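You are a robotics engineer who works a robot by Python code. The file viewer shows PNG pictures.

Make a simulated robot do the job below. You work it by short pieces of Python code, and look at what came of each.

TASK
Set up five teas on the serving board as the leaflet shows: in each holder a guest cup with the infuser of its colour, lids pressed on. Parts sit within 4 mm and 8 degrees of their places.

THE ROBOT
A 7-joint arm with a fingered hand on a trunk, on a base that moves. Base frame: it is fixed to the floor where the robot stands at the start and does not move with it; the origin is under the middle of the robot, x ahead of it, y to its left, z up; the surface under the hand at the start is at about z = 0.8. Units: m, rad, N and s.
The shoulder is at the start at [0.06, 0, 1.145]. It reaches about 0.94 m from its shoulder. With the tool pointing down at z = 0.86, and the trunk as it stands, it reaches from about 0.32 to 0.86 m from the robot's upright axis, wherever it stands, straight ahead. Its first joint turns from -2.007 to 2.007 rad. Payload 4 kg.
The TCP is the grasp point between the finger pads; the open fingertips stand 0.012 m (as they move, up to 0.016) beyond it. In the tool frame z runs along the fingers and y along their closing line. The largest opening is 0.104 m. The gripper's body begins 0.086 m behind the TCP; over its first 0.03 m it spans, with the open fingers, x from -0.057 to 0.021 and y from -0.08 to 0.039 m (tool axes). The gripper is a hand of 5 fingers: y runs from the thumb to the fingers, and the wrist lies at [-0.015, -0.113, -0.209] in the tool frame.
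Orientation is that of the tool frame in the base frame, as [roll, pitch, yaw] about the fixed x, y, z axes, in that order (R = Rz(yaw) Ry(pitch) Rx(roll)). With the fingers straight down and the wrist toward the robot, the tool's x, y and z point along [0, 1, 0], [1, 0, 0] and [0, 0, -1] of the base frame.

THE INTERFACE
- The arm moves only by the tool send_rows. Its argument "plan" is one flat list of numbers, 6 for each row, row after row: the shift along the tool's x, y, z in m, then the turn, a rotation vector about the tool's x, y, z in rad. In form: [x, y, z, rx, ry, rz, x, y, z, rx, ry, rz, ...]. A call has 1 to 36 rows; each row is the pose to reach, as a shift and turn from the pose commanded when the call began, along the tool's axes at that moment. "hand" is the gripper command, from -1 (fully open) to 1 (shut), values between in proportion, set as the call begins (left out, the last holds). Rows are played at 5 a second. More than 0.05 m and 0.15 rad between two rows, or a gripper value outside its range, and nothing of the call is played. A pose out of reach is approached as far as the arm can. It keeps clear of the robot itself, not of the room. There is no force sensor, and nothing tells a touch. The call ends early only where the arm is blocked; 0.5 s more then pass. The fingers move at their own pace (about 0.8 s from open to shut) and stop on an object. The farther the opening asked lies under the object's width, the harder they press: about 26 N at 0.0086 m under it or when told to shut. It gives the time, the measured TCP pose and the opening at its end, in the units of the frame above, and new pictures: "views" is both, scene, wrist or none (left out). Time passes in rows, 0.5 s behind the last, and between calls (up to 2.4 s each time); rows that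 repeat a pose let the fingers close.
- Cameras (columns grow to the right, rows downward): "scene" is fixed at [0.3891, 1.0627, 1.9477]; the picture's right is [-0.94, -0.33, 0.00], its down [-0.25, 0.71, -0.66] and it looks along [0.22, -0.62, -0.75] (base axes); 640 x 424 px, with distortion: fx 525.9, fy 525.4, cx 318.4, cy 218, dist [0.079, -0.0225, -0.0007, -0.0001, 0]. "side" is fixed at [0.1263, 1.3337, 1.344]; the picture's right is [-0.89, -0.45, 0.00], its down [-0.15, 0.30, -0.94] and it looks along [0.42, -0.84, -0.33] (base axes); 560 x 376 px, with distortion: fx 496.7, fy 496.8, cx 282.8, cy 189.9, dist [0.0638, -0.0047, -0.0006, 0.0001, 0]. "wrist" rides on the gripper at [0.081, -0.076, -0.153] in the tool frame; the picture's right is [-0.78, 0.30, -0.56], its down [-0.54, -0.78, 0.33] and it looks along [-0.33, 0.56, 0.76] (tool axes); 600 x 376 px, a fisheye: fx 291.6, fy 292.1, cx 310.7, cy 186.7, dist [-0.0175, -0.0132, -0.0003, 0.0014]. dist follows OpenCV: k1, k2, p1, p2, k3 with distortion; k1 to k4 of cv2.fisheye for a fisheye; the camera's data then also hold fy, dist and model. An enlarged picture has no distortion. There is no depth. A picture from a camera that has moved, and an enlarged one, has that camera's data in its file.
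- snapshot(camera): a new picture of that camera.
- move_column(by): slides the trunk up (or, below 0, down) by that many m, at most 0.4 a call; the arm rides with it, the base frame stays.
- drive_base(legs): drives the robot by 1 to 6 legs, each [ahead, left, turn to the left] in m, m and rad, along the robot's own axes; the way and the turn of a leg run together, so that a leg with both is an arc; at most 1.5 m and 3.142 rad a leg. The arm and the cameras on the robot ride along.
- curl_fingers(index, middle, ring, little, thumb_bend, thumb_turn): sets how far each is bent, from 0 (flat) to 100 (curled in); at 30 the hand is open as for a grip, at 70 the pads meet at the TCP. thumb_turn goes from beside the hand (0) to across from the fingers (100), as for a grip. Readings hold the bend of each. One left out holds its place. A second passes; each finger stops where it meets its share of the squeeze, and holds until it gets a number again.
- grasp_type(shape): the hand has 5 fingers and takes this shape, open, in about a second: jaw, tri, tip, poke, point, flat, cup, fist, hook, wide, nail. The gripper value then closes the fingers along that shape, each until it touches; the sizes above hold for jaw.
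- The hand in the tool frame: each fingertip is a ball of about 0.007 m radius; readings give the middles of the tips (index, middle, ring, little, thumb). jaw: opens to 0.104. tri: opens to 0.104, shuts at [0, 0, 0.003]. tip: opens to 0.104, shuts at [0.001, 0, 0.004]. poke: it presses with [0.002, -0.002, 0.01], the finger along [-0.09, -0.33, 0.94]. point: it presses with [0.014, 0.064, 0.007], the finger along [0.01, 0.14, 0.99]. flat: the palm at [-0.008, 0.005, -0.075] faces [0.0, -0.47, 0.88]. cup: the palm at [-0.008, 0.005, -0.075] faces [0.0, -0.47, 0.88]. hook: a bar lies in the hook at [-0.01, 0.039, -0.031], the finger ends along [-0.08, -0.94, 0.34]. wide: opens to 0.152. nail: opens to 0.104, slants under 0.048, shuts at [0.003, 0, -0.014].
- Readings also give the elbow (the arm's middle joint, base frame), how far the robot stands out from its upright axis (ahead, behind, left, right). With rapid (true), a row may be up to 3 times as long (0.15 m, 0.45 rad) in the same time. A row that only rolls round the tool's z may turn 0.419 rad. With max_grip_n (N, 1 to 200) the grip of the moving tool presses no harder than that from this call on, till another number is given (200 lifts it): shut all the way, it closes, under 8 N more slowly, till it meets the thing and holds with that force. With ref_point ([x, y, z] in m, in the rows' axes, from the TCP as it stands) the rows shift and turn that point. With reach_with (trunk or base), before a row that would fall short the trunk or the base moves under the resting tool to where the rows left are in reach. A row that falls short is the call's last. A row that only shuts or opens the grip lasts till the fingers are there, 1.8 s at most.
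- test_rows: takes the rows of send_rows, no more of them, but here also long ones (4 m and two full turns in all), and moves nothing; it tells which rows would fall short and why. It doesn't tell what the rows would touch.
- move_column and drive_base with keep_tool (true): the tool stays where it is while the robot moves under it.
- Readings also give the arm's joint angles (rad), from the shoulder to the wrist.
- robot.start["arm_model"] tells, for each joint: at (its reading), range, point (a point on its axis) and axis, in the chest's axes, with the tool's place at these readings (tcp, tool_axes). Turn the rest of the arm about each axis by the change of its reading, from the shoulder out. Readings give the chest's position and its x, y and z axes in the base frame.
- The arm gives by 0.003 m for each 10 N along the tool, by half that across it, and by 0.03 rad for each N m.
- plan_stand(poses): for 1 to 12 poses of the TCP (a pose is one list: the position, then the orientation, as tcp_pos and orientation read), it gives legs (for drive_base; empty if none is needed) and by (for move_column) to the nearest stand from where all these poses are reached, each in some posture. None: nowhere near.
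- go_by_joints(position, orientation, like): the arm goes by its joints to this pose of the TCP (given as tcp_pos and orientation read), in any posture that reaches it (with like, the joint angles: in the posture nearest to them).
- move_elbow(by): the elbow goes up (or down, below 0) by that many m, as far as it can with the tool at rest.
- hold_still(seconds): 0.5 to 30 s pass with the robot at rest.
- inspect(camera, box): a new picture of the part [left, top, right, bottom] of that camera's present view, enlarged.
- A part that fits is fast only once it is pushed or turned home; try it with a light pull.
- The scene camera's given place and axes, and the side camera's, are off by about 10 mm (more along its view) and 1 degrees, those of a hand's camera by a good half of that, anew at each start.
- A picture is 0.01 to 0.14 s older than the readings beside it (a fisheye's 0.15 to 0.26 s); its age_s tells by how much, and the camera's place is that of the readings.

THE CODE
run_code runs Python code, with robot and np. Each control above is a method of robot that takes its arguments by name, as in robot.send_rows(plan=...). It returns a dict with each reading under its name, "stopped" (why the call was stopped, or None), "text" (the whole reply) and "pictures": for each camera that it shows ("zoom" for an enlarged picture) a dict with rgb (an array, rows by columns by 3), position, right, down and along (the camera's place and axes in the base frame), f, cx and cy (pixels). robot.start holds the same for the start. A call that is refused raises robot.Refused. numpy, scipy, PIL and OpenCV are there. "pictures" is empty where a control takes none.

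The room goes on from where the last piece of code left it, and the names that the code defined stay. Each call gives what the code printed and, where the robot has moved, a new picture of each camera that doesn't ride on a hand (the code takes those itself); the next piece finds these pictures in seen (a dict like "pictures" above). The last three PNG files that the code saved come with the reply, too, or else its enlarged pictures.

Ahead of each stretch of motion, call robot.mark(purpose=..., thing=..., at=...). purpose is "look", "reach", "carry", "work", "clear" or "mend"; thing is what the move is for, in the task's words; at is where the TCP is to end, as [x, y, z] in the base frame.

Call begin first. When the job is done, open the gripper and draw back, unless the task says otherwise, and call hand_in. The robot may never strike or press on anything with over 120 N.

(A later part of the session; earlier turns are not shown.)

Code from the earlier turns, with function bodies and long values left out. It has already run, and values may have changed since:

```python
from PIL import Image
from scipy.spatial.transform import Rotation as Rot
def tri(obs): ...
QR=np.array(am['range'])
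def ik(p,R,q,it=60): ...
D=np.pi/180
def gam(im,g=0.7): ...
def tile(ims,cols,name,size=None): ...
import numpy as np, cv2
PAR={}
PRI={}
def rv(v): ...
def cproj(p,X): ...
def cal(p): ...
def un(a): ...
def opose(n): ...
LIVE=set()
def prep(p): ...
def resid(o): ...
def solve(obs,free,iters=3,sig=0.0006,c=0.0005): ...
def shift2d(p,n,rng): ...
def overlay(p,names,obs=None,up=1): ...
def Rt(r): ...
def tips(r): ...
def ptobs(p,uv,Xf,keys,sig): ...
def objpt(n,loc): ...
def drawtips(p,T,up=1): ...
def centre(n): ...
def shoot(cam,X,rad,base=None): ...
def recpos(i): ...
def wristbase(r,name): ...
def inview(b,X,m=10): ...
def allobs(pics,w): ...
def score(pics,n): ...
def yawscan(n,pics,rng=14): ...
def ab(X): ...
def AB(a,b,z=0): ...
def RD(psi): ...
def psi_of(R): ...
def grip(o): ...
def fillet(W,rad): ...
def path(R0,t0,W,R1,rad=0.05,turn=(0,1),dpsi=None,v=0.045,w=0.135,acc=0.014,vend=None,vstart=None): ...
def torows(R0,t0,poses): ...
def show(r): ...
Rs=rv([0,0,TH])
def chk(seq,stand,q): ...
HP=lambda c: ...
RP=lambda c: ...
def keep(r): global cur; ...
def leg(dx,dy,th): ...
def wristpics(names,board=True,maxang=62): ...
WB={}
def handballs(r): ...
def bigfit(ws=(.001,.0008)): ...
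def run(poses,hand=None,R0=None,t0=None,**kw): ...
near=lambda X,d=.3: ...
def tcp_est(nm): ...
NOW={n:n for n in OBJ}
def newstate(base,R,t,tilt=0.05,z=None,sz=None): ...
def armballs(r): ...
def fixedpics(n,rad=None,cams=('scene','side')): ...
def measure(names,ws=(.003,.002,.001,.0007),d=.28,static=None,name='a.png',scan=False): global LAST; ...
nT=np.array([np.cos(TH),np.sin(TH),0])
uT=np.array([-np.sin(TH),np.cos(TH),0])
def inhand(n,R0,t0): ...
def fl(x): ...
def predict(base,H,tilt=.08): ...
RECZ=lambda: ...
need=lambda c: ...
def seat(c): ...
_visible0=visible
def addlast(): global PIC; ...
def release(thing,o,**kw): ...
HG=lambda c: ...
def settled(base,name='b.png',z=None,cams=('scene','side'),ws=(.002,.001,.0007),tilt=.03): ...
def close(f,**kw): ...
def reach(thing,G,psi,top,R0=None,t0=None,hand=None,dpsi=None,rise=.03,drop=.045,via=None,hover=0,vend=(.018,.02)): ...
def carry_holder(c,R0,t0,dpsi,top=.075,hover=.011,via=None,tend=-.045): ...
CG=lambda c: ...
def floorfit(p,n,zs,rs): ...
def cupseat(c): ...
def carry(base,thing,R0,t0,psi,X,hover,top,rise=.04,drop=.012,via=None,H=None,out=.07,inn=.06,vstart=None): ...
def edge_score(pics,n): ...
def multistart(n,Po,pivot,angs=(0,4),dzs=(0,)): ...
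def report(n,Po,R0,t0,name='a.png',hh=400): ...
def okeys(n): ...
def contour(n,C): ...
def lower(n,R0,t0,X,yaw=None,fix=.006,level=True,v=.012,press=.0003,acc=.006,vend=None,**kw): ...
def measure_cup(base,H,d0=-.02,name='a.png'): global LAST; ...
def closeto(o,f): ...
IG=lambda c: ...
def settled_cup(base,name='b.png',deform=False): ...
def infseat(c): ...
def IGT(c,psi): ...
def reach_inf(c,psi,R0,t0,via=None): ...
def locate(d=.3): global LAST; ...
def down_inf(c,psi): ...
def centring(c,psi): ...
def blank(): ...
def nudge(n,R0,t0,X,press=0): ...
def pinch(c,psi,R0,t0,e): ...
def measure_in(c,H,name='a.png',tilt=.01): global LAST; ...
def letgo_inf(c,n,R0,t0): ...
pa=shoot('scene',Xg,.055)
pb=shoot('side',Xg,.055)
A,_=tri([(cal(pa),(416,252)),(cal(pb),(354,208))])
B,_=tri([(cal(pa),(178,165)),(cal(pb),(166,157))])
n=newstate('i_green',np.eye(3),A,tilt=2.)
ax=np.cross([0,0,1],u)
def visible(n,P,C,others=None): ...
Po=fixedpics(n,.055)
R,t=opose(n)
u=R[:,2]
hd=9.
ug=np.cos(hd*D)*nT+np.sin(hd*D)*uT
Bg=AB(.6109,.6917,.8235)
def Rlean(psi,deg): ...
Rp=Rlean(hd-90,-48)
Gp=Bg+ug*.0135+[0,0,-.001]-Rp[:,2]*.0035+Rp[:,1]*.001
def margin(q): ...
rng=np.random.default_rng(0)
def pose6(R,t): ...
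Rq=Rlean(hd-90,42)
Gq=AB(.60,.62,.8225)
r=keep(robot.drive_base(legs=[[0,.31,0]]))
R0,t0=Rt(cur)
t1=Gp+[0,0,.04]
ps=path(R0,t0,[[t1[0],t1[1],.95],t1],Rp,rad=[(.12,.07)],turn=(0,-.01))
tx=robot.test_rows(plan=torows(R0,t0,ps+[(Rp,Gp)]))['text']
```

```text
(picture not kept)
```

```python
LIVE.discard(NOW['i_green'])
R0,t0=Rt(cur); T=tips(cur); wb=wristbase(cur,'wx'); 
def drawaxis(im,p,B,u):
    e1=un(np.cross(u,[0,0,1.]) if abs(u[2])<.9 else np.cross(u,[1.,0,0])); e2=np.cross(u,e1); ph=np.linspace(0,2*np.pi,40)[:,None]
    for s_,r_ in((0,.0135),(.0135,.0169),(.0645,.0074)):
        for a in cproj(p,B+u*s_+r_*(np.cos(ph)*e1+np.sin(ph)*e2)): cv2.circle(im,(int(a[0]),int(a[1])),1,(255,80,255),-1)
    return im
P3=[shoot('side',Gp+[0,0,.02],.07),shoot('scene',Gp+[0,0,.02],.07),shoot('wrist',Gp+ug*.015,.07,wb)]
tile([drawaxis(drawtips(p,T[[0,4]]),p,Bg,ug) for p in P3],3,'a.png')
Image.fromarray(gam(shoot('side',t0+R0@[.04,-.04,-.1],.17)['rgb'])).save('b.png')
```

```text
at 226 s; pictures: a.png, b.png
```

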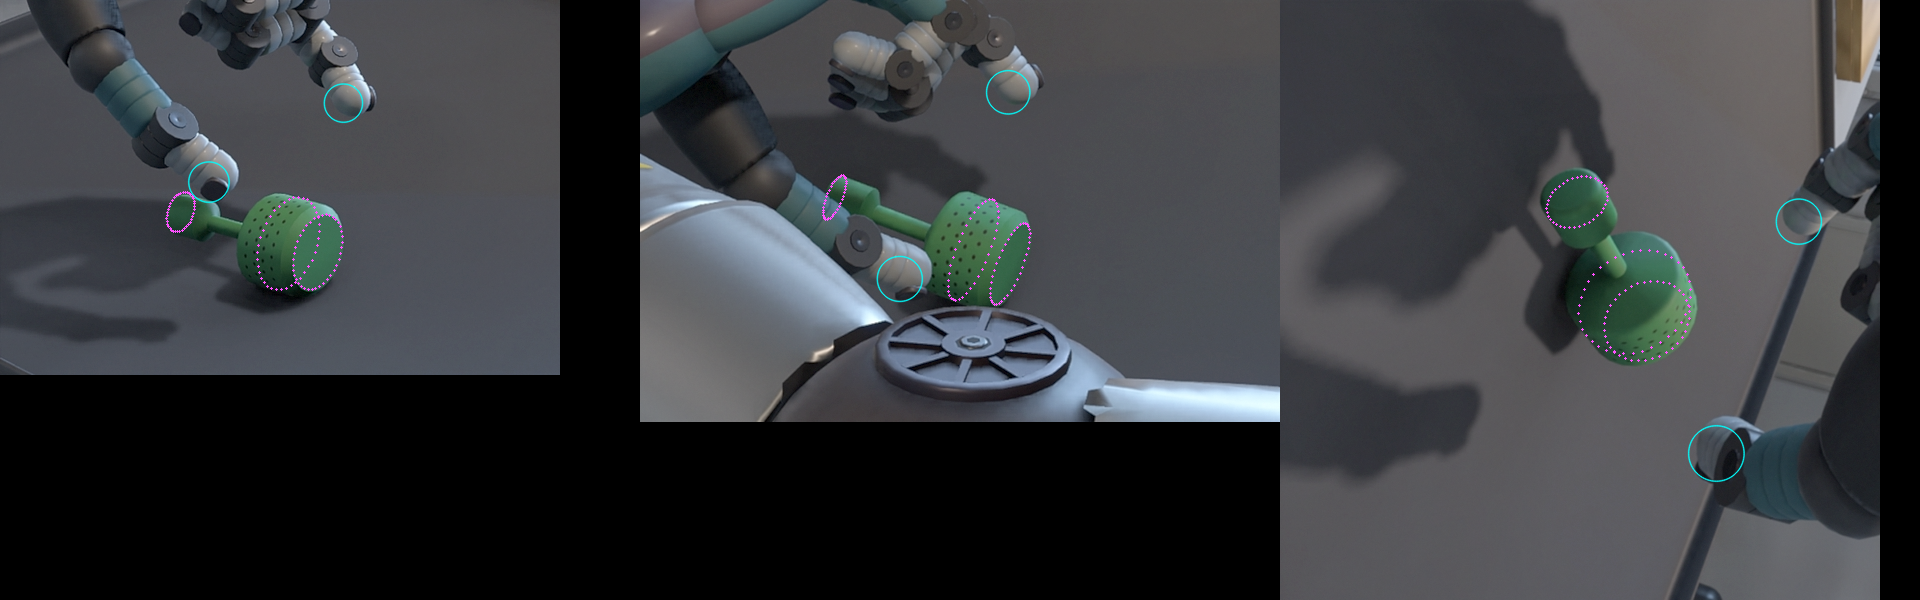

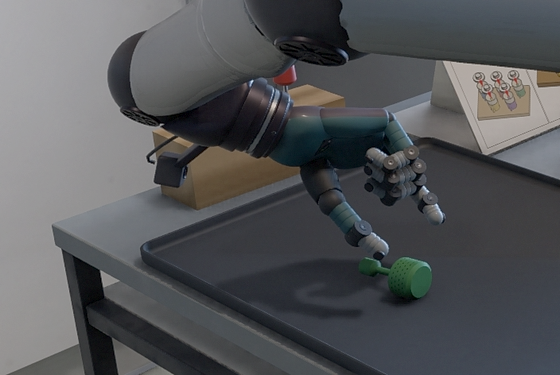

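```python
Xi,_=tri([(cal(P3[0]),(348,96)),(cal(P3[1]),(374,84))]); Xt,_=tri([(cal(P3[0]),(214,175)),(cal(P3[1]),(267,270))])
off=((Xi-T[0])+(Xt-T[4]))/2; print(ab(Xi-T[0])*1e3,ab(Xt-T[4])*1e3)
t0=t0+off*.8
run(path(R0,t0,[Gp+[0,0,.02],Gp],Rp,rad=.01,v=.012,acc=.005),R0=R0,t0=t0)
R0,t0=Rt(cur); T=tips(cur); wb=wristbase(cur,'wx')
P3=[shoot('side',Gp+[0,0,.01],.05),shoot('scene',Gp+[0,0,.01],.05),shoot('wrist',Gp+ug*.015,.06,wb)]
tile([drawaxis(drawtips(p,T[[0,4]]),p,Bg,ug) for p in P3],3,'a.png')
```

```text
[[-0.7747 -2.2696  2.0987]] [[-0.8459 -2.5048  1.8971]]
t 228.1 stopped None tcp ab [0.6274 0.6961 0.8213] psi -80.7 tilt [-42.5    2.01] open 0.0594 bend [47.0, 93.0, 95.0, 96.0, 47.0, 100.0] q [-0.442, 1.613, -0.876, 0.702, 0.173, 1.676, 1.14]
  rows 6 err mm [ 1.1  2.7 -3.5] rot [-0.14 -0.04  0.25]
at 228 s; pictures: scene, side, a.png
```

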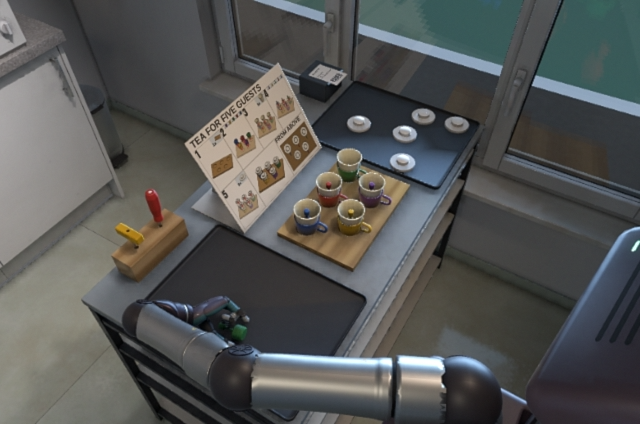

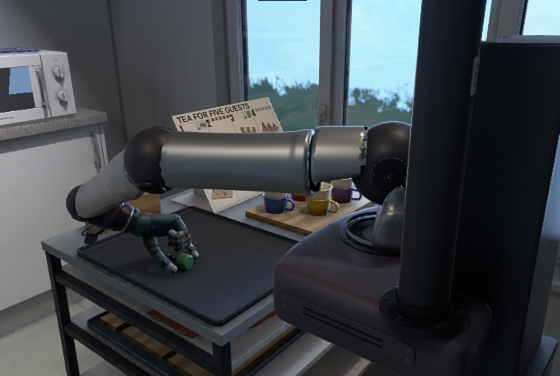

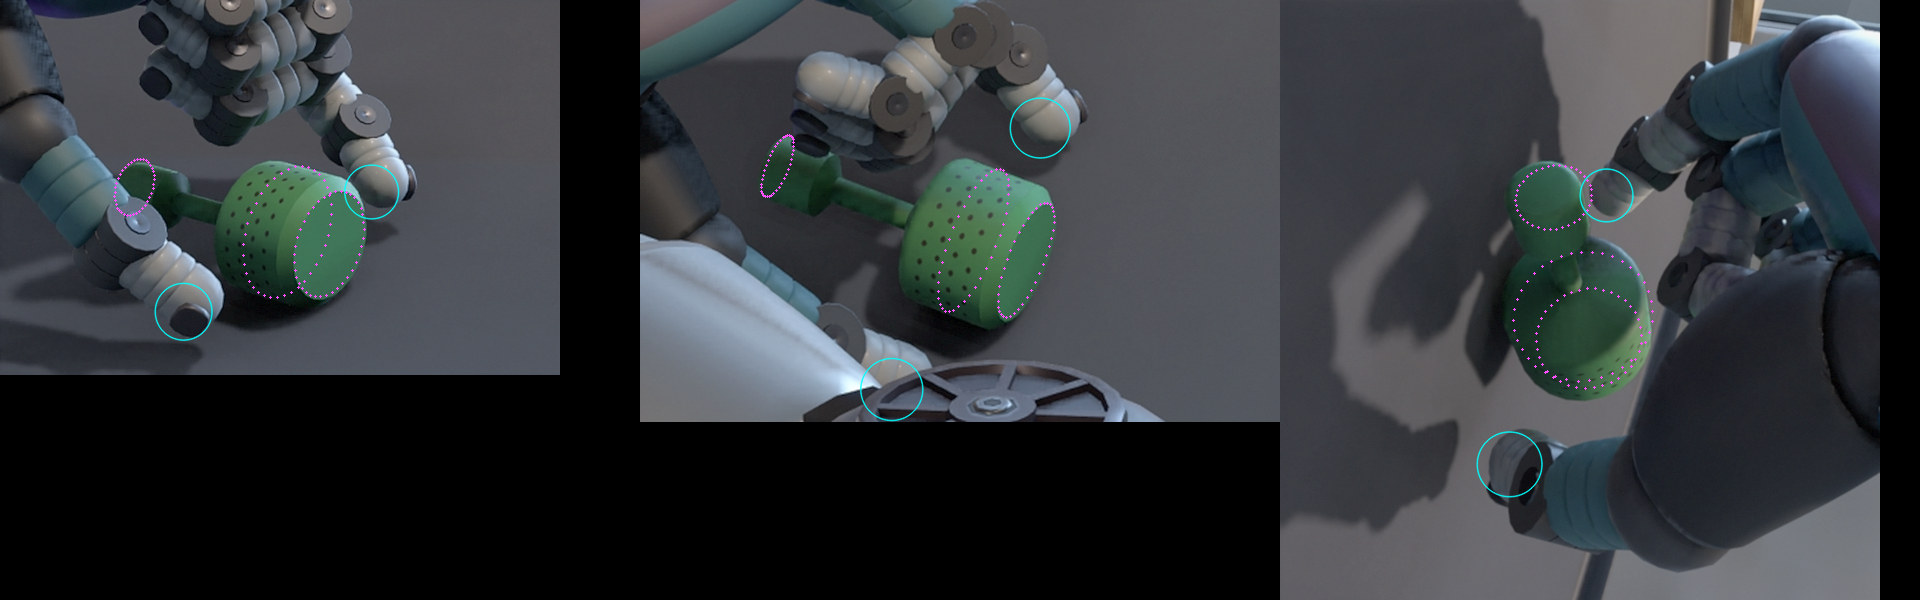

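```python
close(8); assert .022<cur['opening']<.036
R0,t0=Rt(cur); run(path(R0,t0,[t0+[0,0,.035]],Rp,v=.008,acc=.004))
T=tips(cur); wb=wristbase(cur,'wx'); R0,t0=Rt(cur); print(T[[0,4]],cur['fingertips'])
P3=[shoot('side',t0+ug*.015,.055),shoot('scene',t0+ug*.015,.055),shoot('wrist',t0+ug*.015,.06,wb)]
tile([drawaxis(drawtips(p,T[[0,4]]),p,Bg+[0,0,.035],ug) for p in P3],3,'a.png')
```

```text
t 230.3 stopped None tcp ab [0.6274 0.6962 0.8212] psi -80.7 tilt [-42.5    2.01] open 0.0279 bend [61.0, 98.0, 99.0, 100.0, 57.0, 100.0] q [-0.442, 1.613, -0.876, 0.7, 0.171, 1.676, 1.14]
  tips [[0.001, 0.0192, 0.0043], [-0.0093, -0.0034, -0.0547], [0.0001, -0.0252, 0.0027]]
t 232.1 stopped None tcp ab [0.6254 0.6948 0.8579] psi -81.4 tilt [-42.55   2.49] open 0.028 bend [61.0, 100.0, 100.0, 100.0, 57.0, 100.0] q [-0.464, 1.541, -0.887, 0.768, 0.152, 1.684, 1.107]
  rows 7 err mm [-2.3 -0.9  1.7] rot [-0.1   0.08 -0.36]
[[0.7532 0.5296 0.8543]
 [0.7565 0.5739 0.856 ]] [[0.001, 0.0192, 0.0043], [-0.0088, -0.0022, -0.059], [-0.0253, -0.0044, -0.0647], [-0.0377, -0.0065, -0.0708], [0.0001, -0.0252, 0.0027]]
at 232 s; pictures: scene, side, a.png
```

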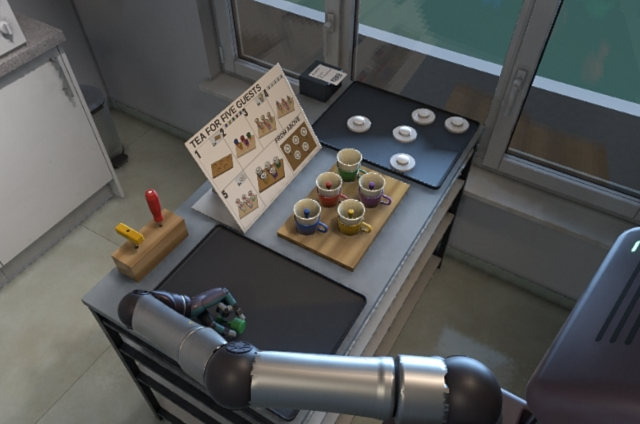

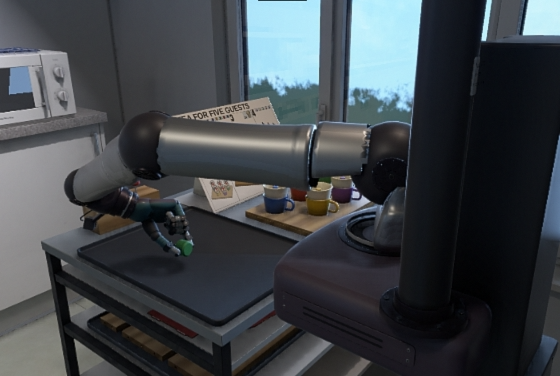

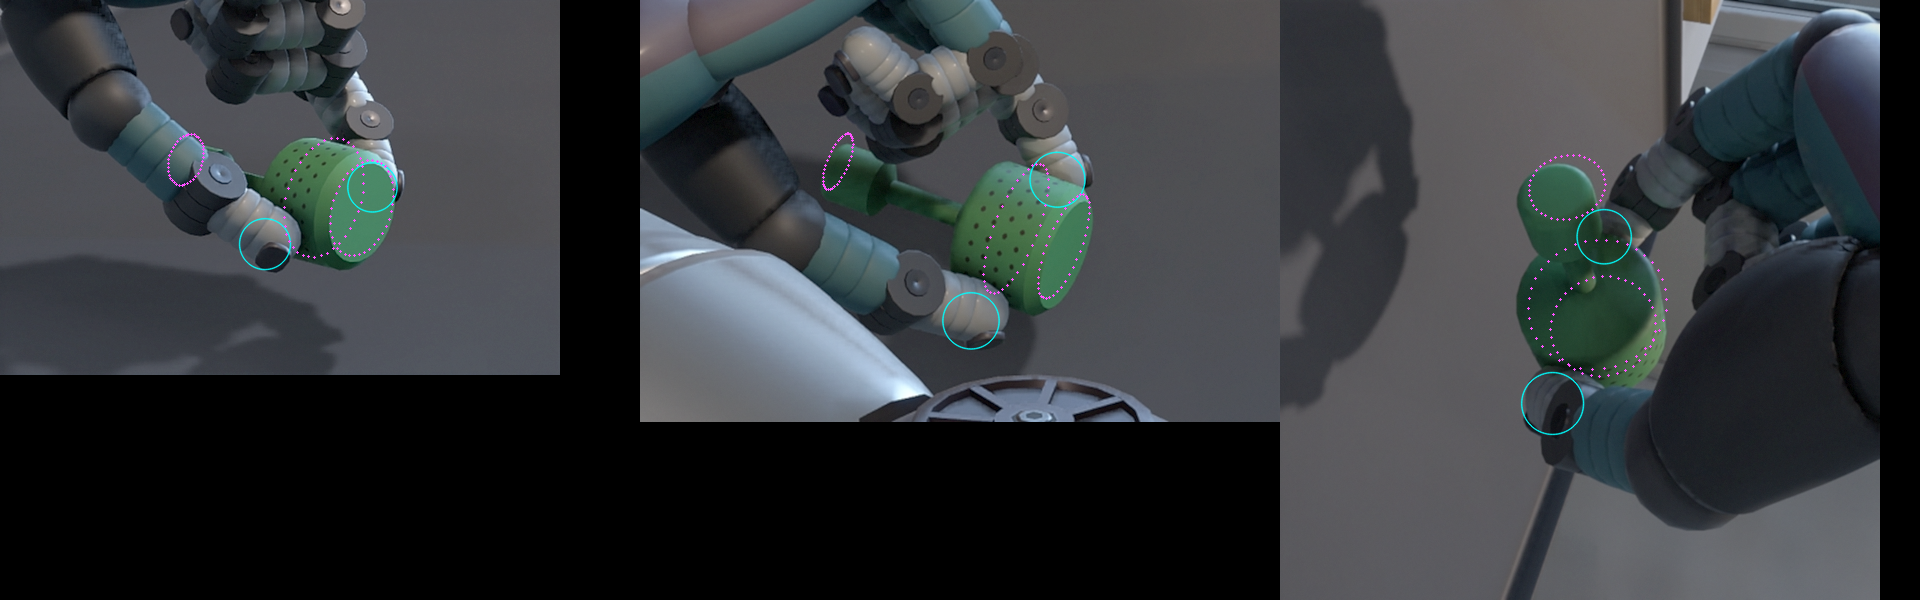

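```python
Rq=Rlean(-45,42); tq=AB(.63,.665,.8066+.016+.012)
robot.mark(purpose='mend',thing='green infuser',at=fl(tq-[0,0,.012]))
ps=path(R0,t0,[(t0+tq)/2*[1,1,0]+[0,0,.868],tq],Rq,rad=.03,turn=(0,-.004),w=.12)
tx=robot.test_rows(plan=torows(R0,t0,ps))['text'].split('\n')[0]; assert tx.startswith('every row'),tx
Hg=(None,Rp.T@(Bg-Gp)+[0,-.002,0]); run(ps)
R0,t0=Rt(cur); n=newstate('i_green',np.eye(3),t0+R0@Hg[1],tilt=.15)
R0,t0=measure([n],ws=(.006,.004,.002,.001,.0007))
```

```text
t 236.1 stopped None tcp ab [0.6304 0.6653 0.8332] psi -45.0 tilt [32.06 20.95] open 0.0283 bend [60.0, 100.0, 100.0, 100.0, 57.0, 100.0] q [0.141, 1.028, -0.136, 2.028, -0.255, -0.869, 1.154]
  rows 18 err mm [ 0.5  0.2 -1.4] rot [0.13 0.16 0.03]
w64 pose corr [-0.0012 -0.0015 -0.0028 -0.0018 -0.0038 -0.0019] tcp est-read mm [ 0.3 -0.2  2.8]
i_green@68 ab [0.6293 0.6652 0.8198] yaw 12.1 axis ab deg [1.5 0.1] in tool mm [-11.6  -1.1  11.3] sd [0.28 0.31 0.23] [('wr', 57, 59, 0.21), ('sc', 60, 60, 0.06), ('si', 62, 66, 0.07)]
at 236 s; pictures: scene, side, a.png
```

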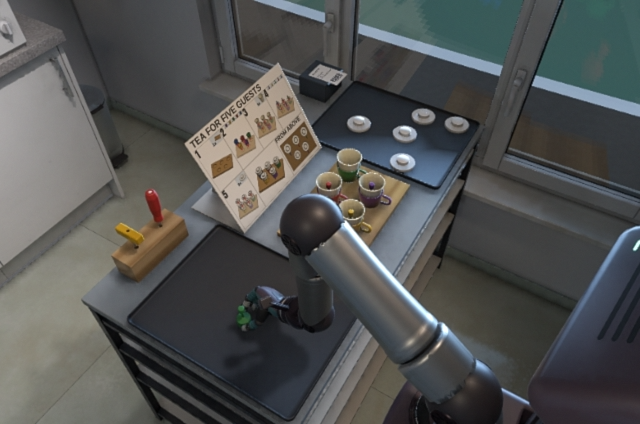

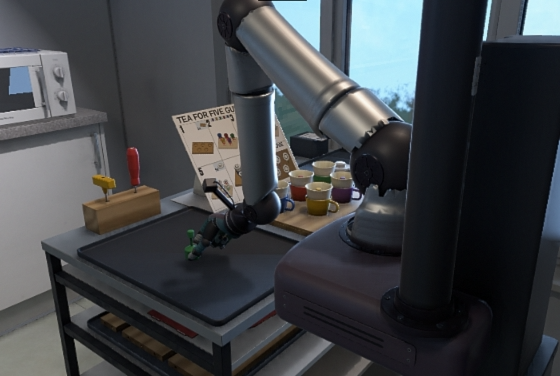

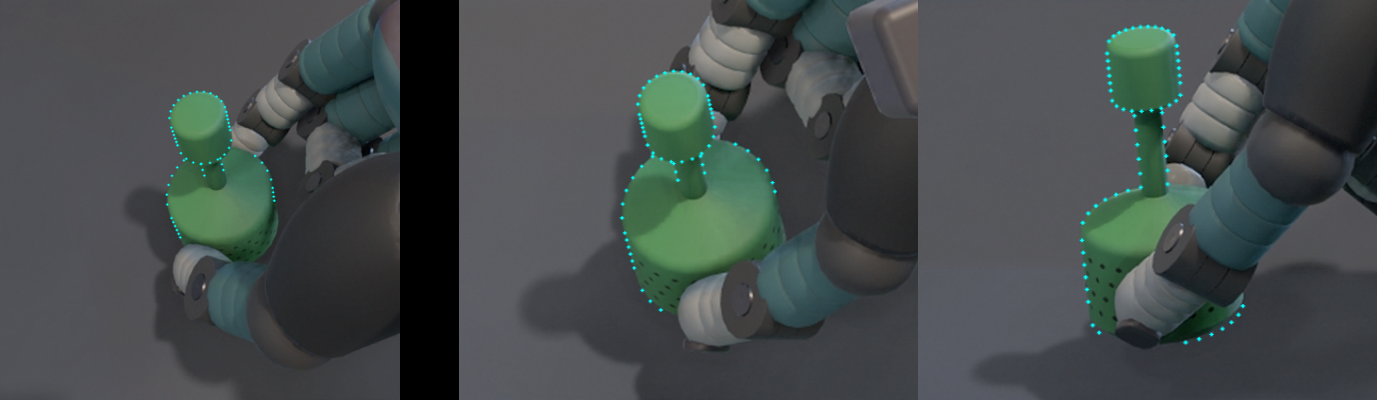

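```python
X=opose(n)[1].copy(); X[2]=PAR['zL'][0]; H=inhand(n,R0,t0)
lower(n,R0,t0,X,fix=.005,v=.005,acc=.004,press=0)
n=predict('i_green',H,tilt=.1); R0,t0=measure([n],ws=(.004,.002,.001,.0007),name='b.png'); assert opose(n)[1][2]<PAR['zL'][0]+.0018
keep(robot.send_rows(plan=[0]*6,hand=grip(.056)))
n=newstate('i_green',*opose(n),tilt=.03); R0,t0=measure([n])
```

```text
t 237.4 stopped None tcp ab [0.6313 0.6661 0.8212] psi -45.1 tilt [33.26 20.88] open 0.0283 bend [60.0, 100.0, 100.0, 100.0, 57.0, 100.0] q [0.15, 1.084, -0.129, 2.009, -0.248, -0.932, 1.147]
  rows 4 err mm [ 1.1  0.7 -1.6] rot [ 0.48 -0.03 -0.1 ]
w65 pose corr [-0.0007 -0.0007 -0.0012 -0.0002 -0.0009 -0.0019] tcp est-read mm [ 0.1 -1.   1.6]
i_green@69 ab [0.6297 0.6654 0.8073] yaw 12.0 axis ab deg [-0.  -0.4] in tool mm [-11.5  -1.7  10.4] sd [0.26 0.3  0.23] [('wr', 56, 58, 0.1), ('sc', 62, 62, 0.07), ('si', 63, 65, 0.05)]
t 239.0 stopped None tcp ab [0.6313 0.6662 0.8211] psi -45.1 tilt [33.26 20.88] open 0.0568 bend [48.0, 93.0, 95.0, 97.0, 49.0, 100.0] q [0.15, 1.084, -0.129, 2.009, -0.248, -0.932, 1.145]
w66 pose corr [-0.0005 -0.0005 -0.0008  0.0005 -0.0006 -0.0034] tcp est-read mm [ 0.2 -1.   1.2]
i_green@70 ab [0.6298 0.6655 0.8066] yaw 12.0 axis ab deg [-0.  -0.1] in tool mm [-11.6  -1.7  10.5] sd [0.25 0.28 0.24] [('wr', 63, 65, 0.12), ('sc', 67, 68, 0.06), ('si', 60, 62, 0.07)]
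at 239 s; pictures: scene, side, b.png, a.png
```

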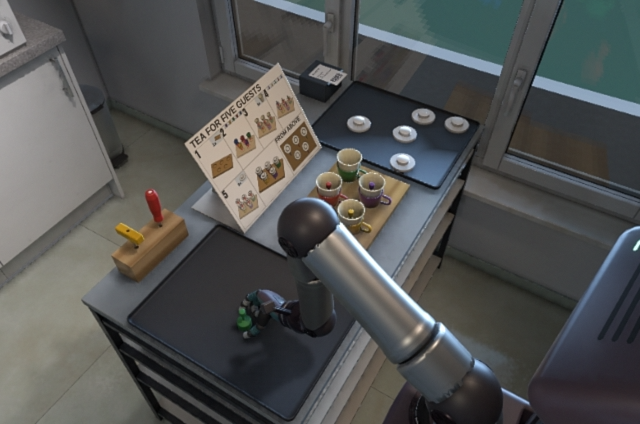

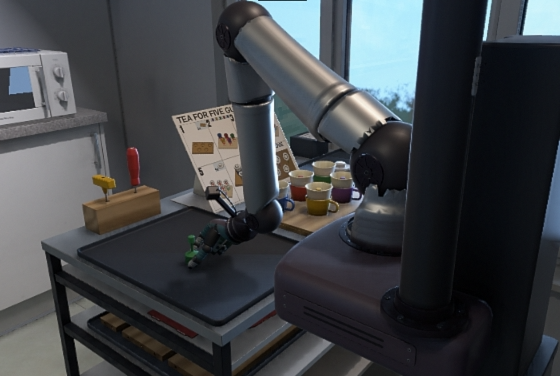

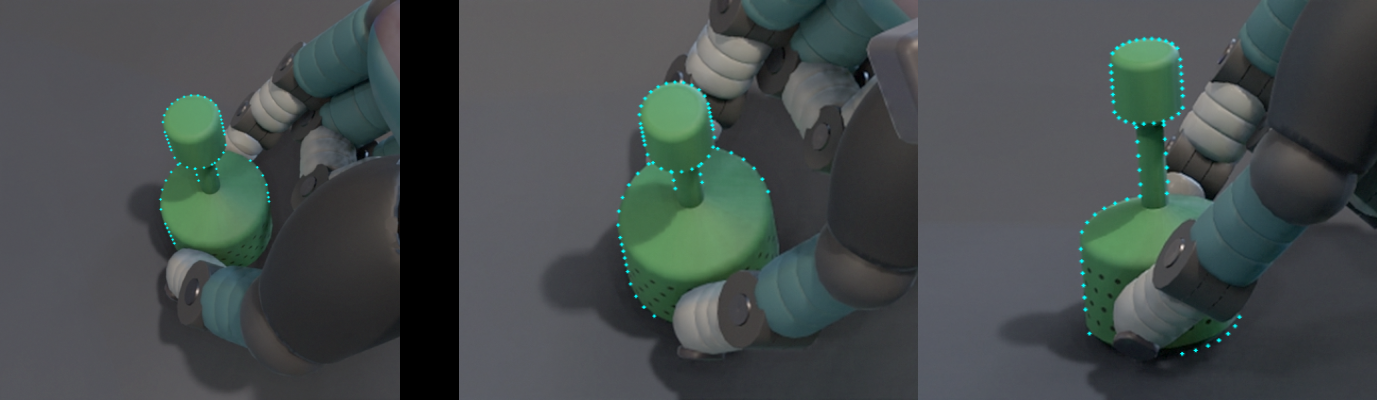

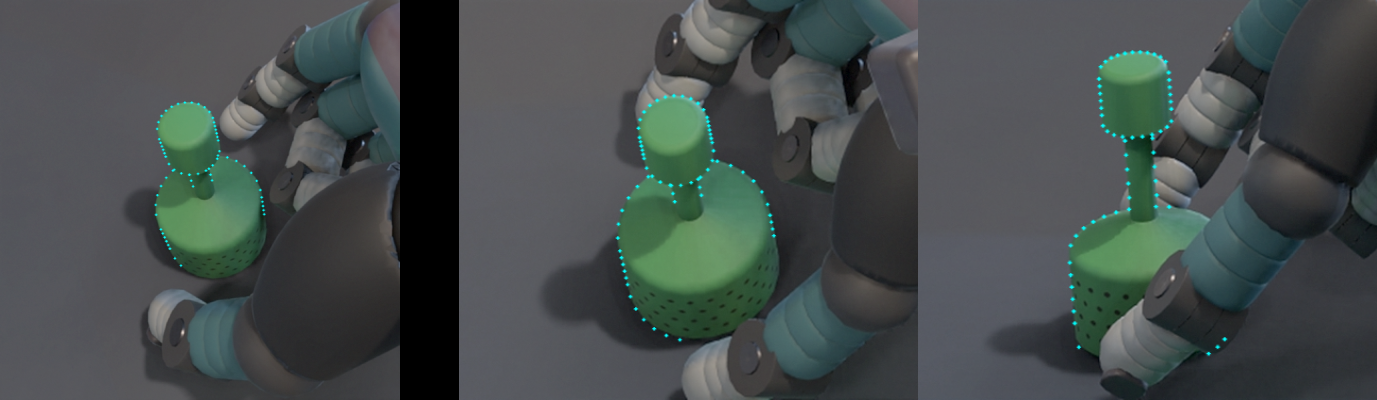

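```python
G=IGT('green',-10)-[0,0,.0018]+RD(-10)[:,1]*.0005
robot.mark(purpose='mend',thing='green infuser',at=fl(G))
ps=path(R0,t0,[G],RD(-10),turn=(.017,1),v=.02,w=.12,acc=.008)
tx=robot.test_rows(plan=torows(R0,t0,ps))['text'].split('\n')[0]; assert tx.startswith('every row'),tx
run(ps,R0=R0,t0=t0)
n=newstate('i_green',*opose(n),tilt=.003); R0,t0=measure([n],name=None); print('off',(R0.T@(G-t0)*1e3).round(1))
T=np.array(cur['fingertips'])@R0.T+t0; P3=[shoot('side',t0,.05),shoot('scene',t0,.05),shoot('wrist',t0,.055,WB[LAST['nm']][0])]
tile([drawtips(p,T[[0,4]]) for p in P3],3,'a.png'); print(cur['fingertips'])
```

```text
t 241.8 stopped None tcp ab [0.6298 0.665  0.8681] psi -10.3 tilt [-0.22 -0.16] open 0.0568 bend [48.0, 93.0, 95.0, 96.0, 49.0, 100.0] q [-0.138, 0.812, -0.34, 1.923, -0.609, -0.262, 0.803]
  rows 12 err mm [-1.9  0.2 -1.5] rot [-0.16  0.22 -0.26]
w67 pose corr [ 0.0003 -0.0001  0.0001 -0.0004 -0.0002 -0.0002] tcp est-read mm [-0.6  0.4  0.4]
i_green@71 ab [0.6301 0.6652 0.8064] yaw 12.0 axis ab deg [0.1 0.1] in tool mm [ 0.1  1.1 62. ] sd [0.31 0.38 0.29] [('wr', 78, 79, 0.12), ('sc', 19, 21, 0.27), ('si', 74, 75, 0.09)]
off [ 0.3  2.6 -1.2]
[[-0.0002, 0.0359, 0.0041], [-0.0091, -0.0039, -0.0464], [-0.0249, -0.0073, -0.0545], [-0.0372, -0.0092, -0.0609], [-0.0003, -0.0363, 0.0033]]
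at 242 s; pictures: scene, side, a.png
```

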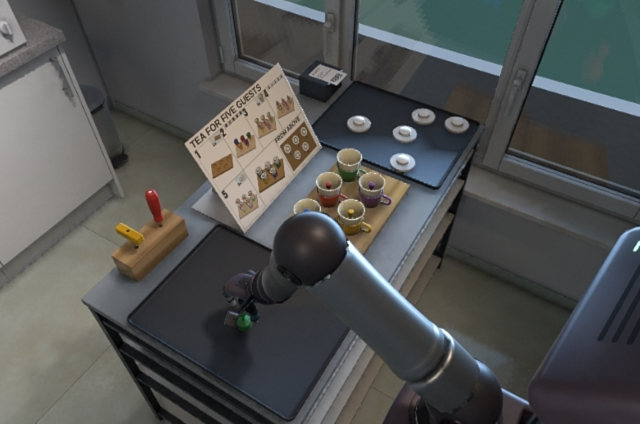

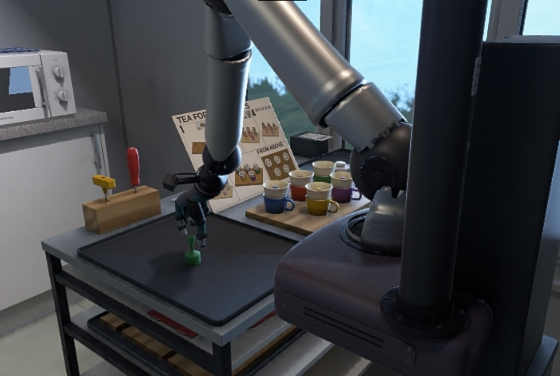

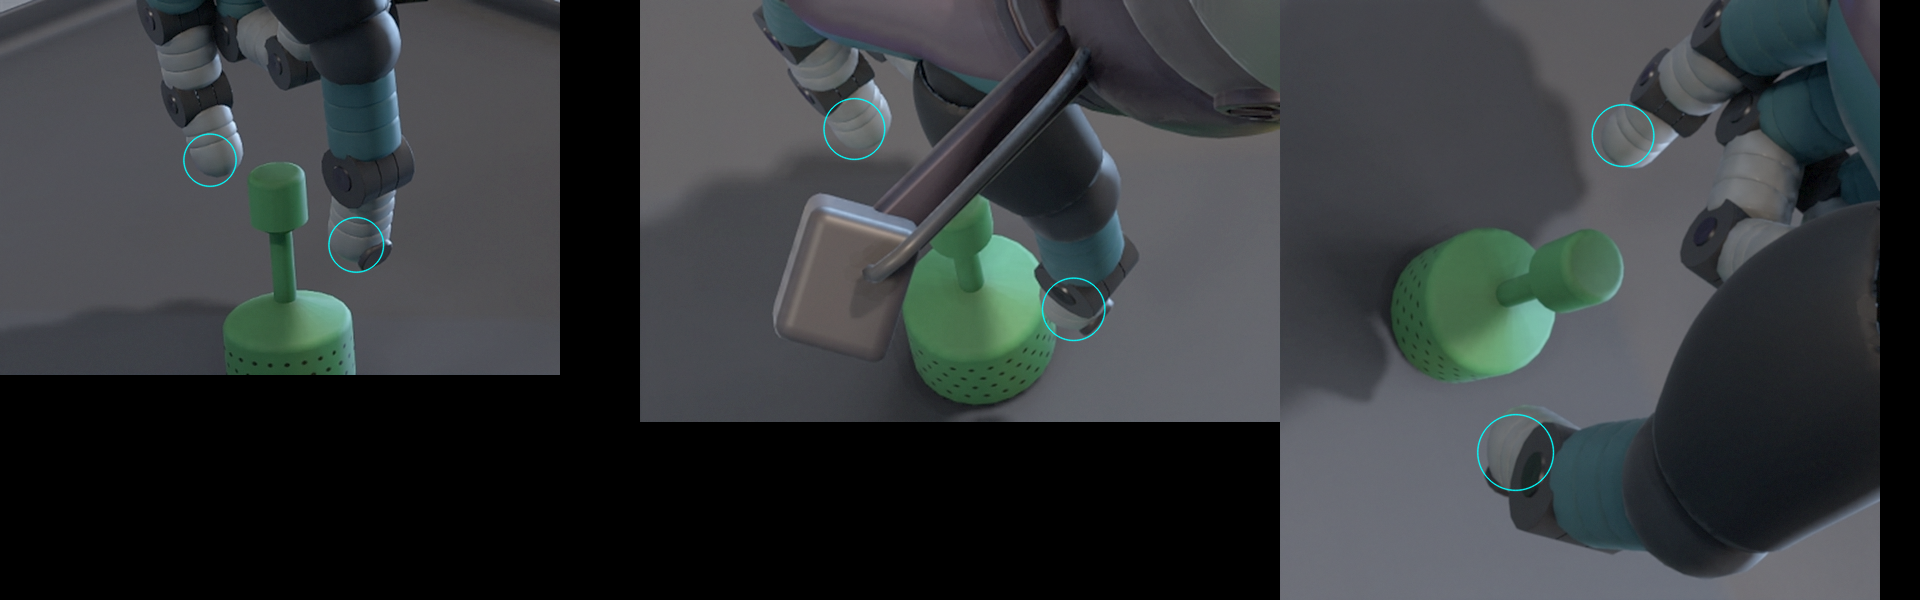

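```python
d=np.array([.0002,.0022,-.0008]); run([(R0,t0+R0@d)],hand=grip(.028),R0=R0,t0=t0); t0=t0+R0@d
close(5); H=inhand(n,R0,t0)
run(path(R0,t0,[t0+[0,0,.012]],R0,v=.004,acc=.002),R0=R0,t0=t0)
n=predict('i_green',H,tilt=.1); R0,t0=measure([n],ws=(.004,.002,.001,.0007)); print([cur['fingertips'][i] for i in (0,4)])
```

```text
t 242.6 stopped None tcp ab [0.6332 0.6647 0.8691] psi -10.3 tilt [-0.22 -0.16] open 0.0337 bend [60.0, 94.0, 96.0, 97.0, 57.0, 100.0] q [-0.134, 0.812, -0.335, 1.916, -0.613, -0.255, 0.805]
  rows 1 err mm [ 1.7 -0.8 -0.1] rot [-0.12  0.06 -0.08]
t 244.5 stopped None tcp ab [0.6332 0.6647 0.869 ] psi -10.3 tilt [-0.22 -0.16] open 0.0135 bend [67.0, 97.0, 99.0, 100.0, 63.0, 100.0] q [-0.134, 0.813, -0.335, 1.916, -0.613, -0.255, 0.805]
  tips [[0.0013, 0.0116, 0.0042], [-0.0079, -0.0036, -0.0531], [-0.0004, -0.0145, 0.0023]]
t 245.9 stopped None tcp ab [0.633  0.6668 0.8799] psi -10.3 tilt [-0.22 -0.16] open 0.0124 bend [67.0, 99.0, 100.0, 100.0, 64.0, 100.0] q [-0.12, 0.777, -0.314, 1.922, -0.632, -0.223, 0.808]
  rows 5 err mm [ 1.9  1.3 -1.3] rot [-0.12  0.06 -0.08]
w68 pose corr [ 0.0011 -0.0001  0.0002 -0.0002 -0.0012  0.0002] tcp est-read mm [-0.5 -1.4 -0.2]
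i_green@72 ab [0.631  0.6662 0.8183] yaw 11.9 axis ab deg [0.4 0.7] in tool mm [ 0.6 -1.8 61.3] sd [0.26 0.32 0.32] [('wr', 40, 41, 0.07), ('sc', 28, 28, 0.14), ('si', 55, 58, 0.08)]
[[0.0007, 0.0098, 0.0042], [-0.0006, -0.015, 0.0033]]
at 246 s; pictures: scene, side, a.png
```

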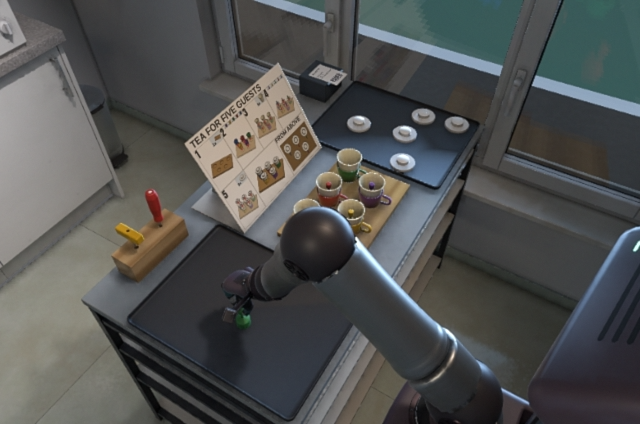

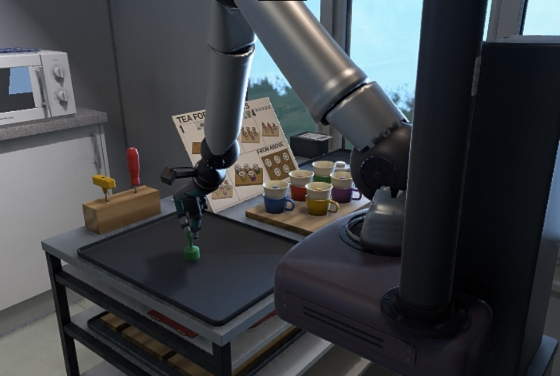

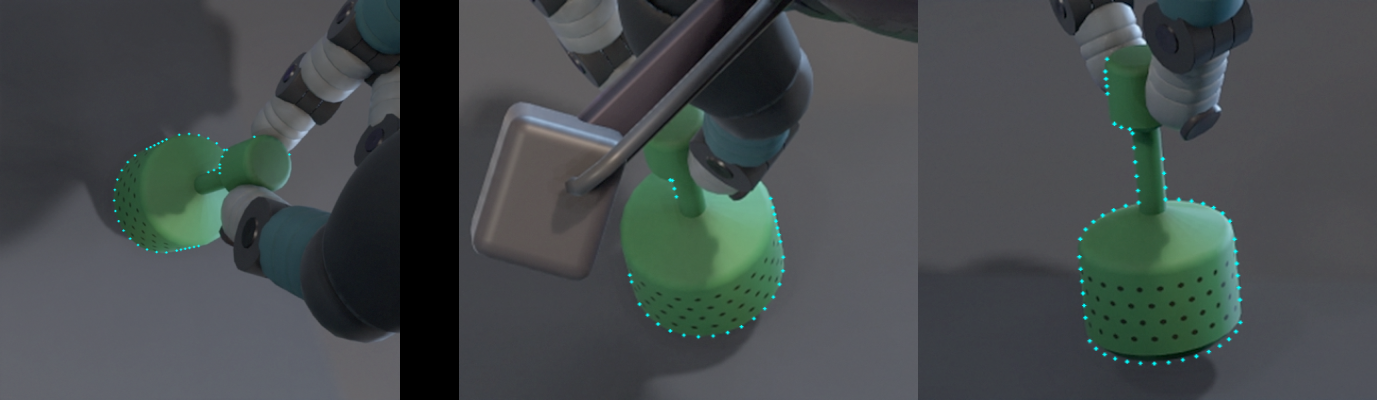

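```python
H=inhand(n,R0,t0); X=infseat('green'); R1=RD(-10); tf=X-R1@H[1]
robot.mark(purpose='carry',thing='green infuser',at=fl(tf))
t1=tf+.59*uT; t1[2]=.922+H[1][2]
run(path(R0,t0,[t1],R1,v=.025,acc=.007),R0=R0,t0=t0); assert cur['opening']>.005
r=keep(robot.drive_base(legs=[[0,-.59,0]])); print(ab(np.array(r['chest position']))); assert cur['opening']>.005
n=predict('i_green',H,tilt=.15); R0,t0=measure([n],ws=(.005,.003,.002,.001,.0007)); print('target',ab(X),[cur['fingertips'][i] for i in (0,4)])
```

```text
t 247.8 stopped None tcp ab [0.6613 0.6847 0.9846] psi -9.9 tilt [-0.18 -0.05] open 0.0124 bend [67.0, 99.0, 100.0, 100.0, 64.0, 100.0] q [0.19, 0.543, 0.127, 1.833, -0.716, 0.166, 0.742]
  rows 8 err mm [0.5 0.2 1.3] rot [-0.05  0.18  0.09]
t 251.2 stopped None tcp ab [0.66   0.1011 0.9839] psi -9.9 tilt [-0.18 -0.05] open 0.0125 bend [67.0, 99.0, 100.0, 100.0, 64.0, 100.0] q [0.194, 0.543, 0.131, 1.833, -0.716, 0.166, 0.738]
[[0.0649 0.1454 1.1456]]
w69 pose corr [ 0.0014  0.0006  0.002  -0.      0.0002 -0.0012] tcp est-read mm [-0.6 -1.2 -0.4]
i_green@73 ab [0.658  0.1025 0.922 ] yaw 12.2 axis ab deg [1.3 0.3] in tool mm [ 2.4 -1.8 61.5] sd [0.17 0.36 0.21] [('wr', 38, 45, 0.45), ('sc', 42, 59, 0.12), ('si', 60, 64, 0.17)]
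target [[0.6591 0.0953 0.8245]] [[0.0015, 0.0115, 0.0037], [0.0003, -0.0151, 0.0034]]
at 251 s; pictures: scene, side, a.png
```

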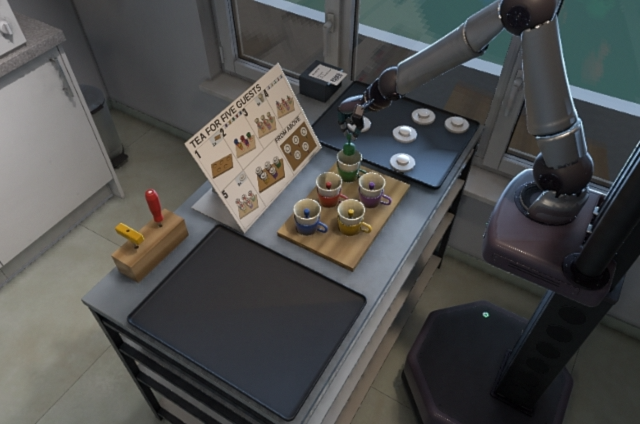

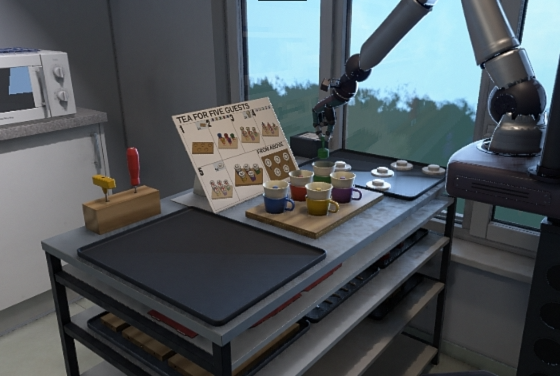

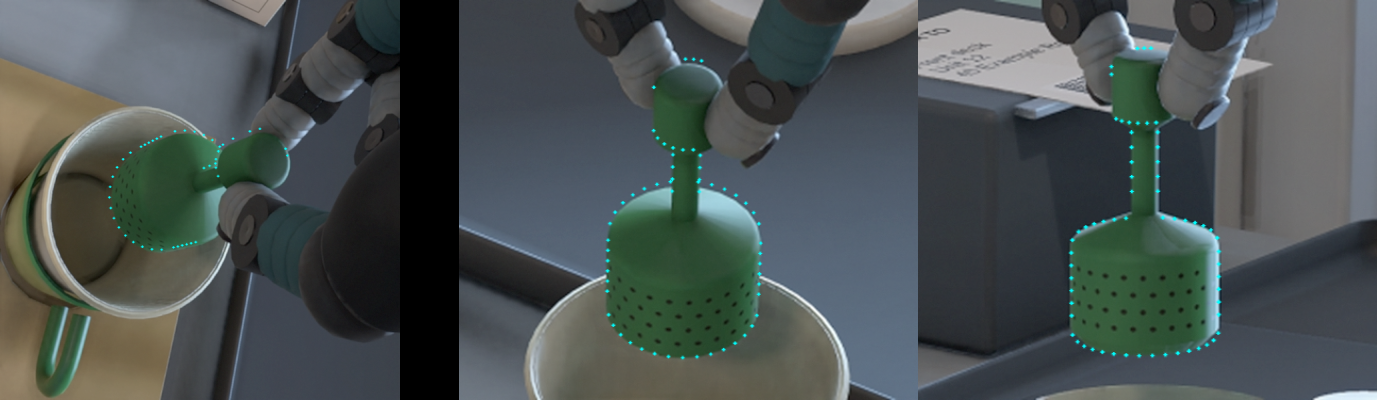

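```python
H=inhand(n,R0,t0); lower(n,R0,t0,infseat('green'),fix=.02,v=.02,vend=(.006,.004),press=-.0045)
n,R0,t0=measure_in('green',H); print('target',ab(infseat('green')))
```

```text
t 253.4 stopped None tcp ab [0.6605 0.0932 0.8897] psi -9.8 tilt [ 1.01 -0.04] open 0.0132 bend [67.0, 99.0, 100.0, 100.0, 63.0, 100.0] q [-0.096, 0.78, -0.258, 1.845, -0.635, -0.164, 0.806]
  rows 9 err mm [ 1.4  0.6 -0.8] rot [-0.11  0.1  -0.01]
w70 est-read [-0.3  0.8  1.3] sd [0.29 0.5  0.29] pred from tcp [0.6599 0.0967 0.8295]
i_green@74 ab [0.6589 0.0956 0.8283] axis ab deg [0.1 0. ] in tool mm [ 1.2 -2.6 62.7] [('wr', 28, 31, 0.09), ('wr', 46, 46, 0.16), ('sc', 21, 21, 0.11), ('sc', 47, 47, 0.11), ('si', 11, 13, 0.07), ('si', 61, 66, 0.07)]
target [[0.6591 0.0953 0.8245]]
at 253 s; pictures: scene, side, a.png
```

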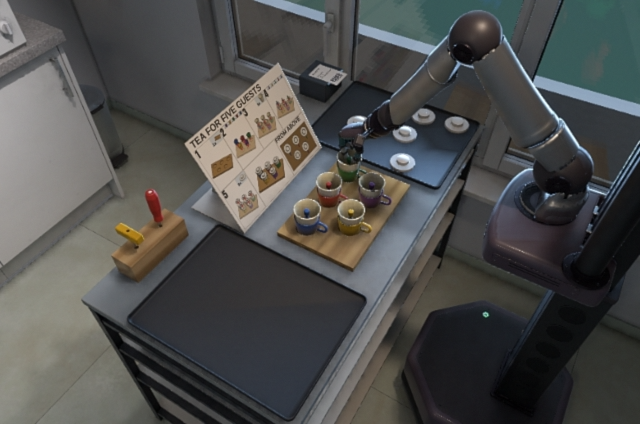

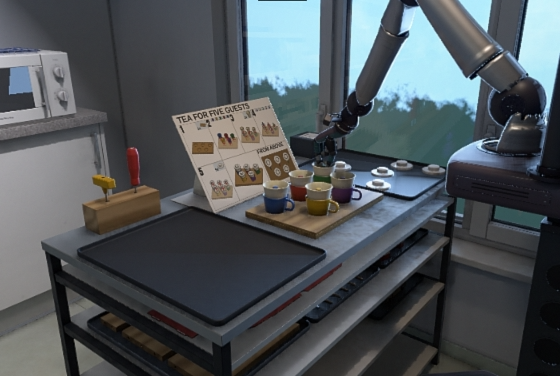

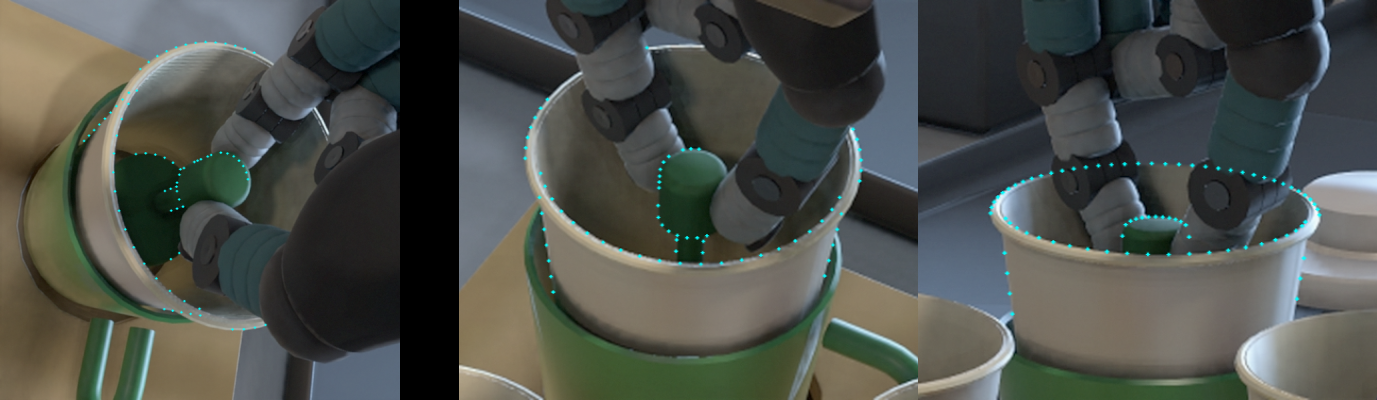

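```python
H=inhand(n,R0,t0); run([(R0,t0-[0,0,.002]),(R0,t0-[0,0,.0035])],R0=R0,t0=t0)
n,R0,t0=measure_in('green',H,name=None); assert opose(n)[1][2]<.8265
n,R0,t0=letgo_inf('green',n,R0,t0); print('target',ab(infseat('green')),[cur['fingertips'][i] for i in (0,4)])
```

```text
t 254.8 stopped None tcp ab [0.6593 0.094  0.8855] psi -9.8 tilt [ 0.97 -0.14] open 0.0132 bend [67.0, 99.0, 100.0, 100.0, 63.0, 100.0] q [-0.106, 0.789, -0.271, 1.845, -0.625, -0.175, 0.805]
  rows 2 err mm [-0.7  0.3 -2. ] rot [-0.02  0.08 -0.08]
w71 est-read [ 0.2 -0.3  1.1] sd [0.32 0.52 0.3 ] pred from tcp [0.6583 0.0954 0.8238]
i_green@75 ab [0.6581 0.0955 0.8244] axis ab deg [0.4 0.1] in tool mm [ 1.3 -2.8 62.2] [('wr', 28, 28, 0.11), ('wr', 41, 41, 0.13), ('sc', 14, 15, 0.31), ('sc', 45, 45, 0.07), ('si', 10, 11, 0.1), ('si', 57, 66, 0.06)]
t 255.7 stopped None tcp ab [0.6582 0.0942 0.8864] psi -9.8 tilt [ 0.97 -0.14] open 0.0173 bend [64.0, 98.0, 100.0, 100.0, 62.0, 100.0] q [-0.11, 0.785, -0.272, 1.854, -0.623, -0.178, 0.803]
w72 est-read [-0.6  0.3  0.2] sd [0.34 0.52 0.29] pred from tcp [0.6578 0.0958 0.8244]
i_green@76 ab [0.6564 0.0963 0.8242] axis ab deg [0.1 0.1] in tool mm [ 1.5 -2.4 62.3] [('wr', 30, 30, 0.09), ('wr', 41, 42, 0.13), ('sc', 17, 17, 0.06), ('sc', 44, 44, 0.06), ('si', 9, 9, 0.07), ('si', 58, 66, 0.05)]
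target [[0.6591 0.0953 0.8245]] [[0.0006, 0.0135, 0.0029], [0.0005, -0.0174, 0.0017]]
at 256 s; pictures: scene, side, a.png
```

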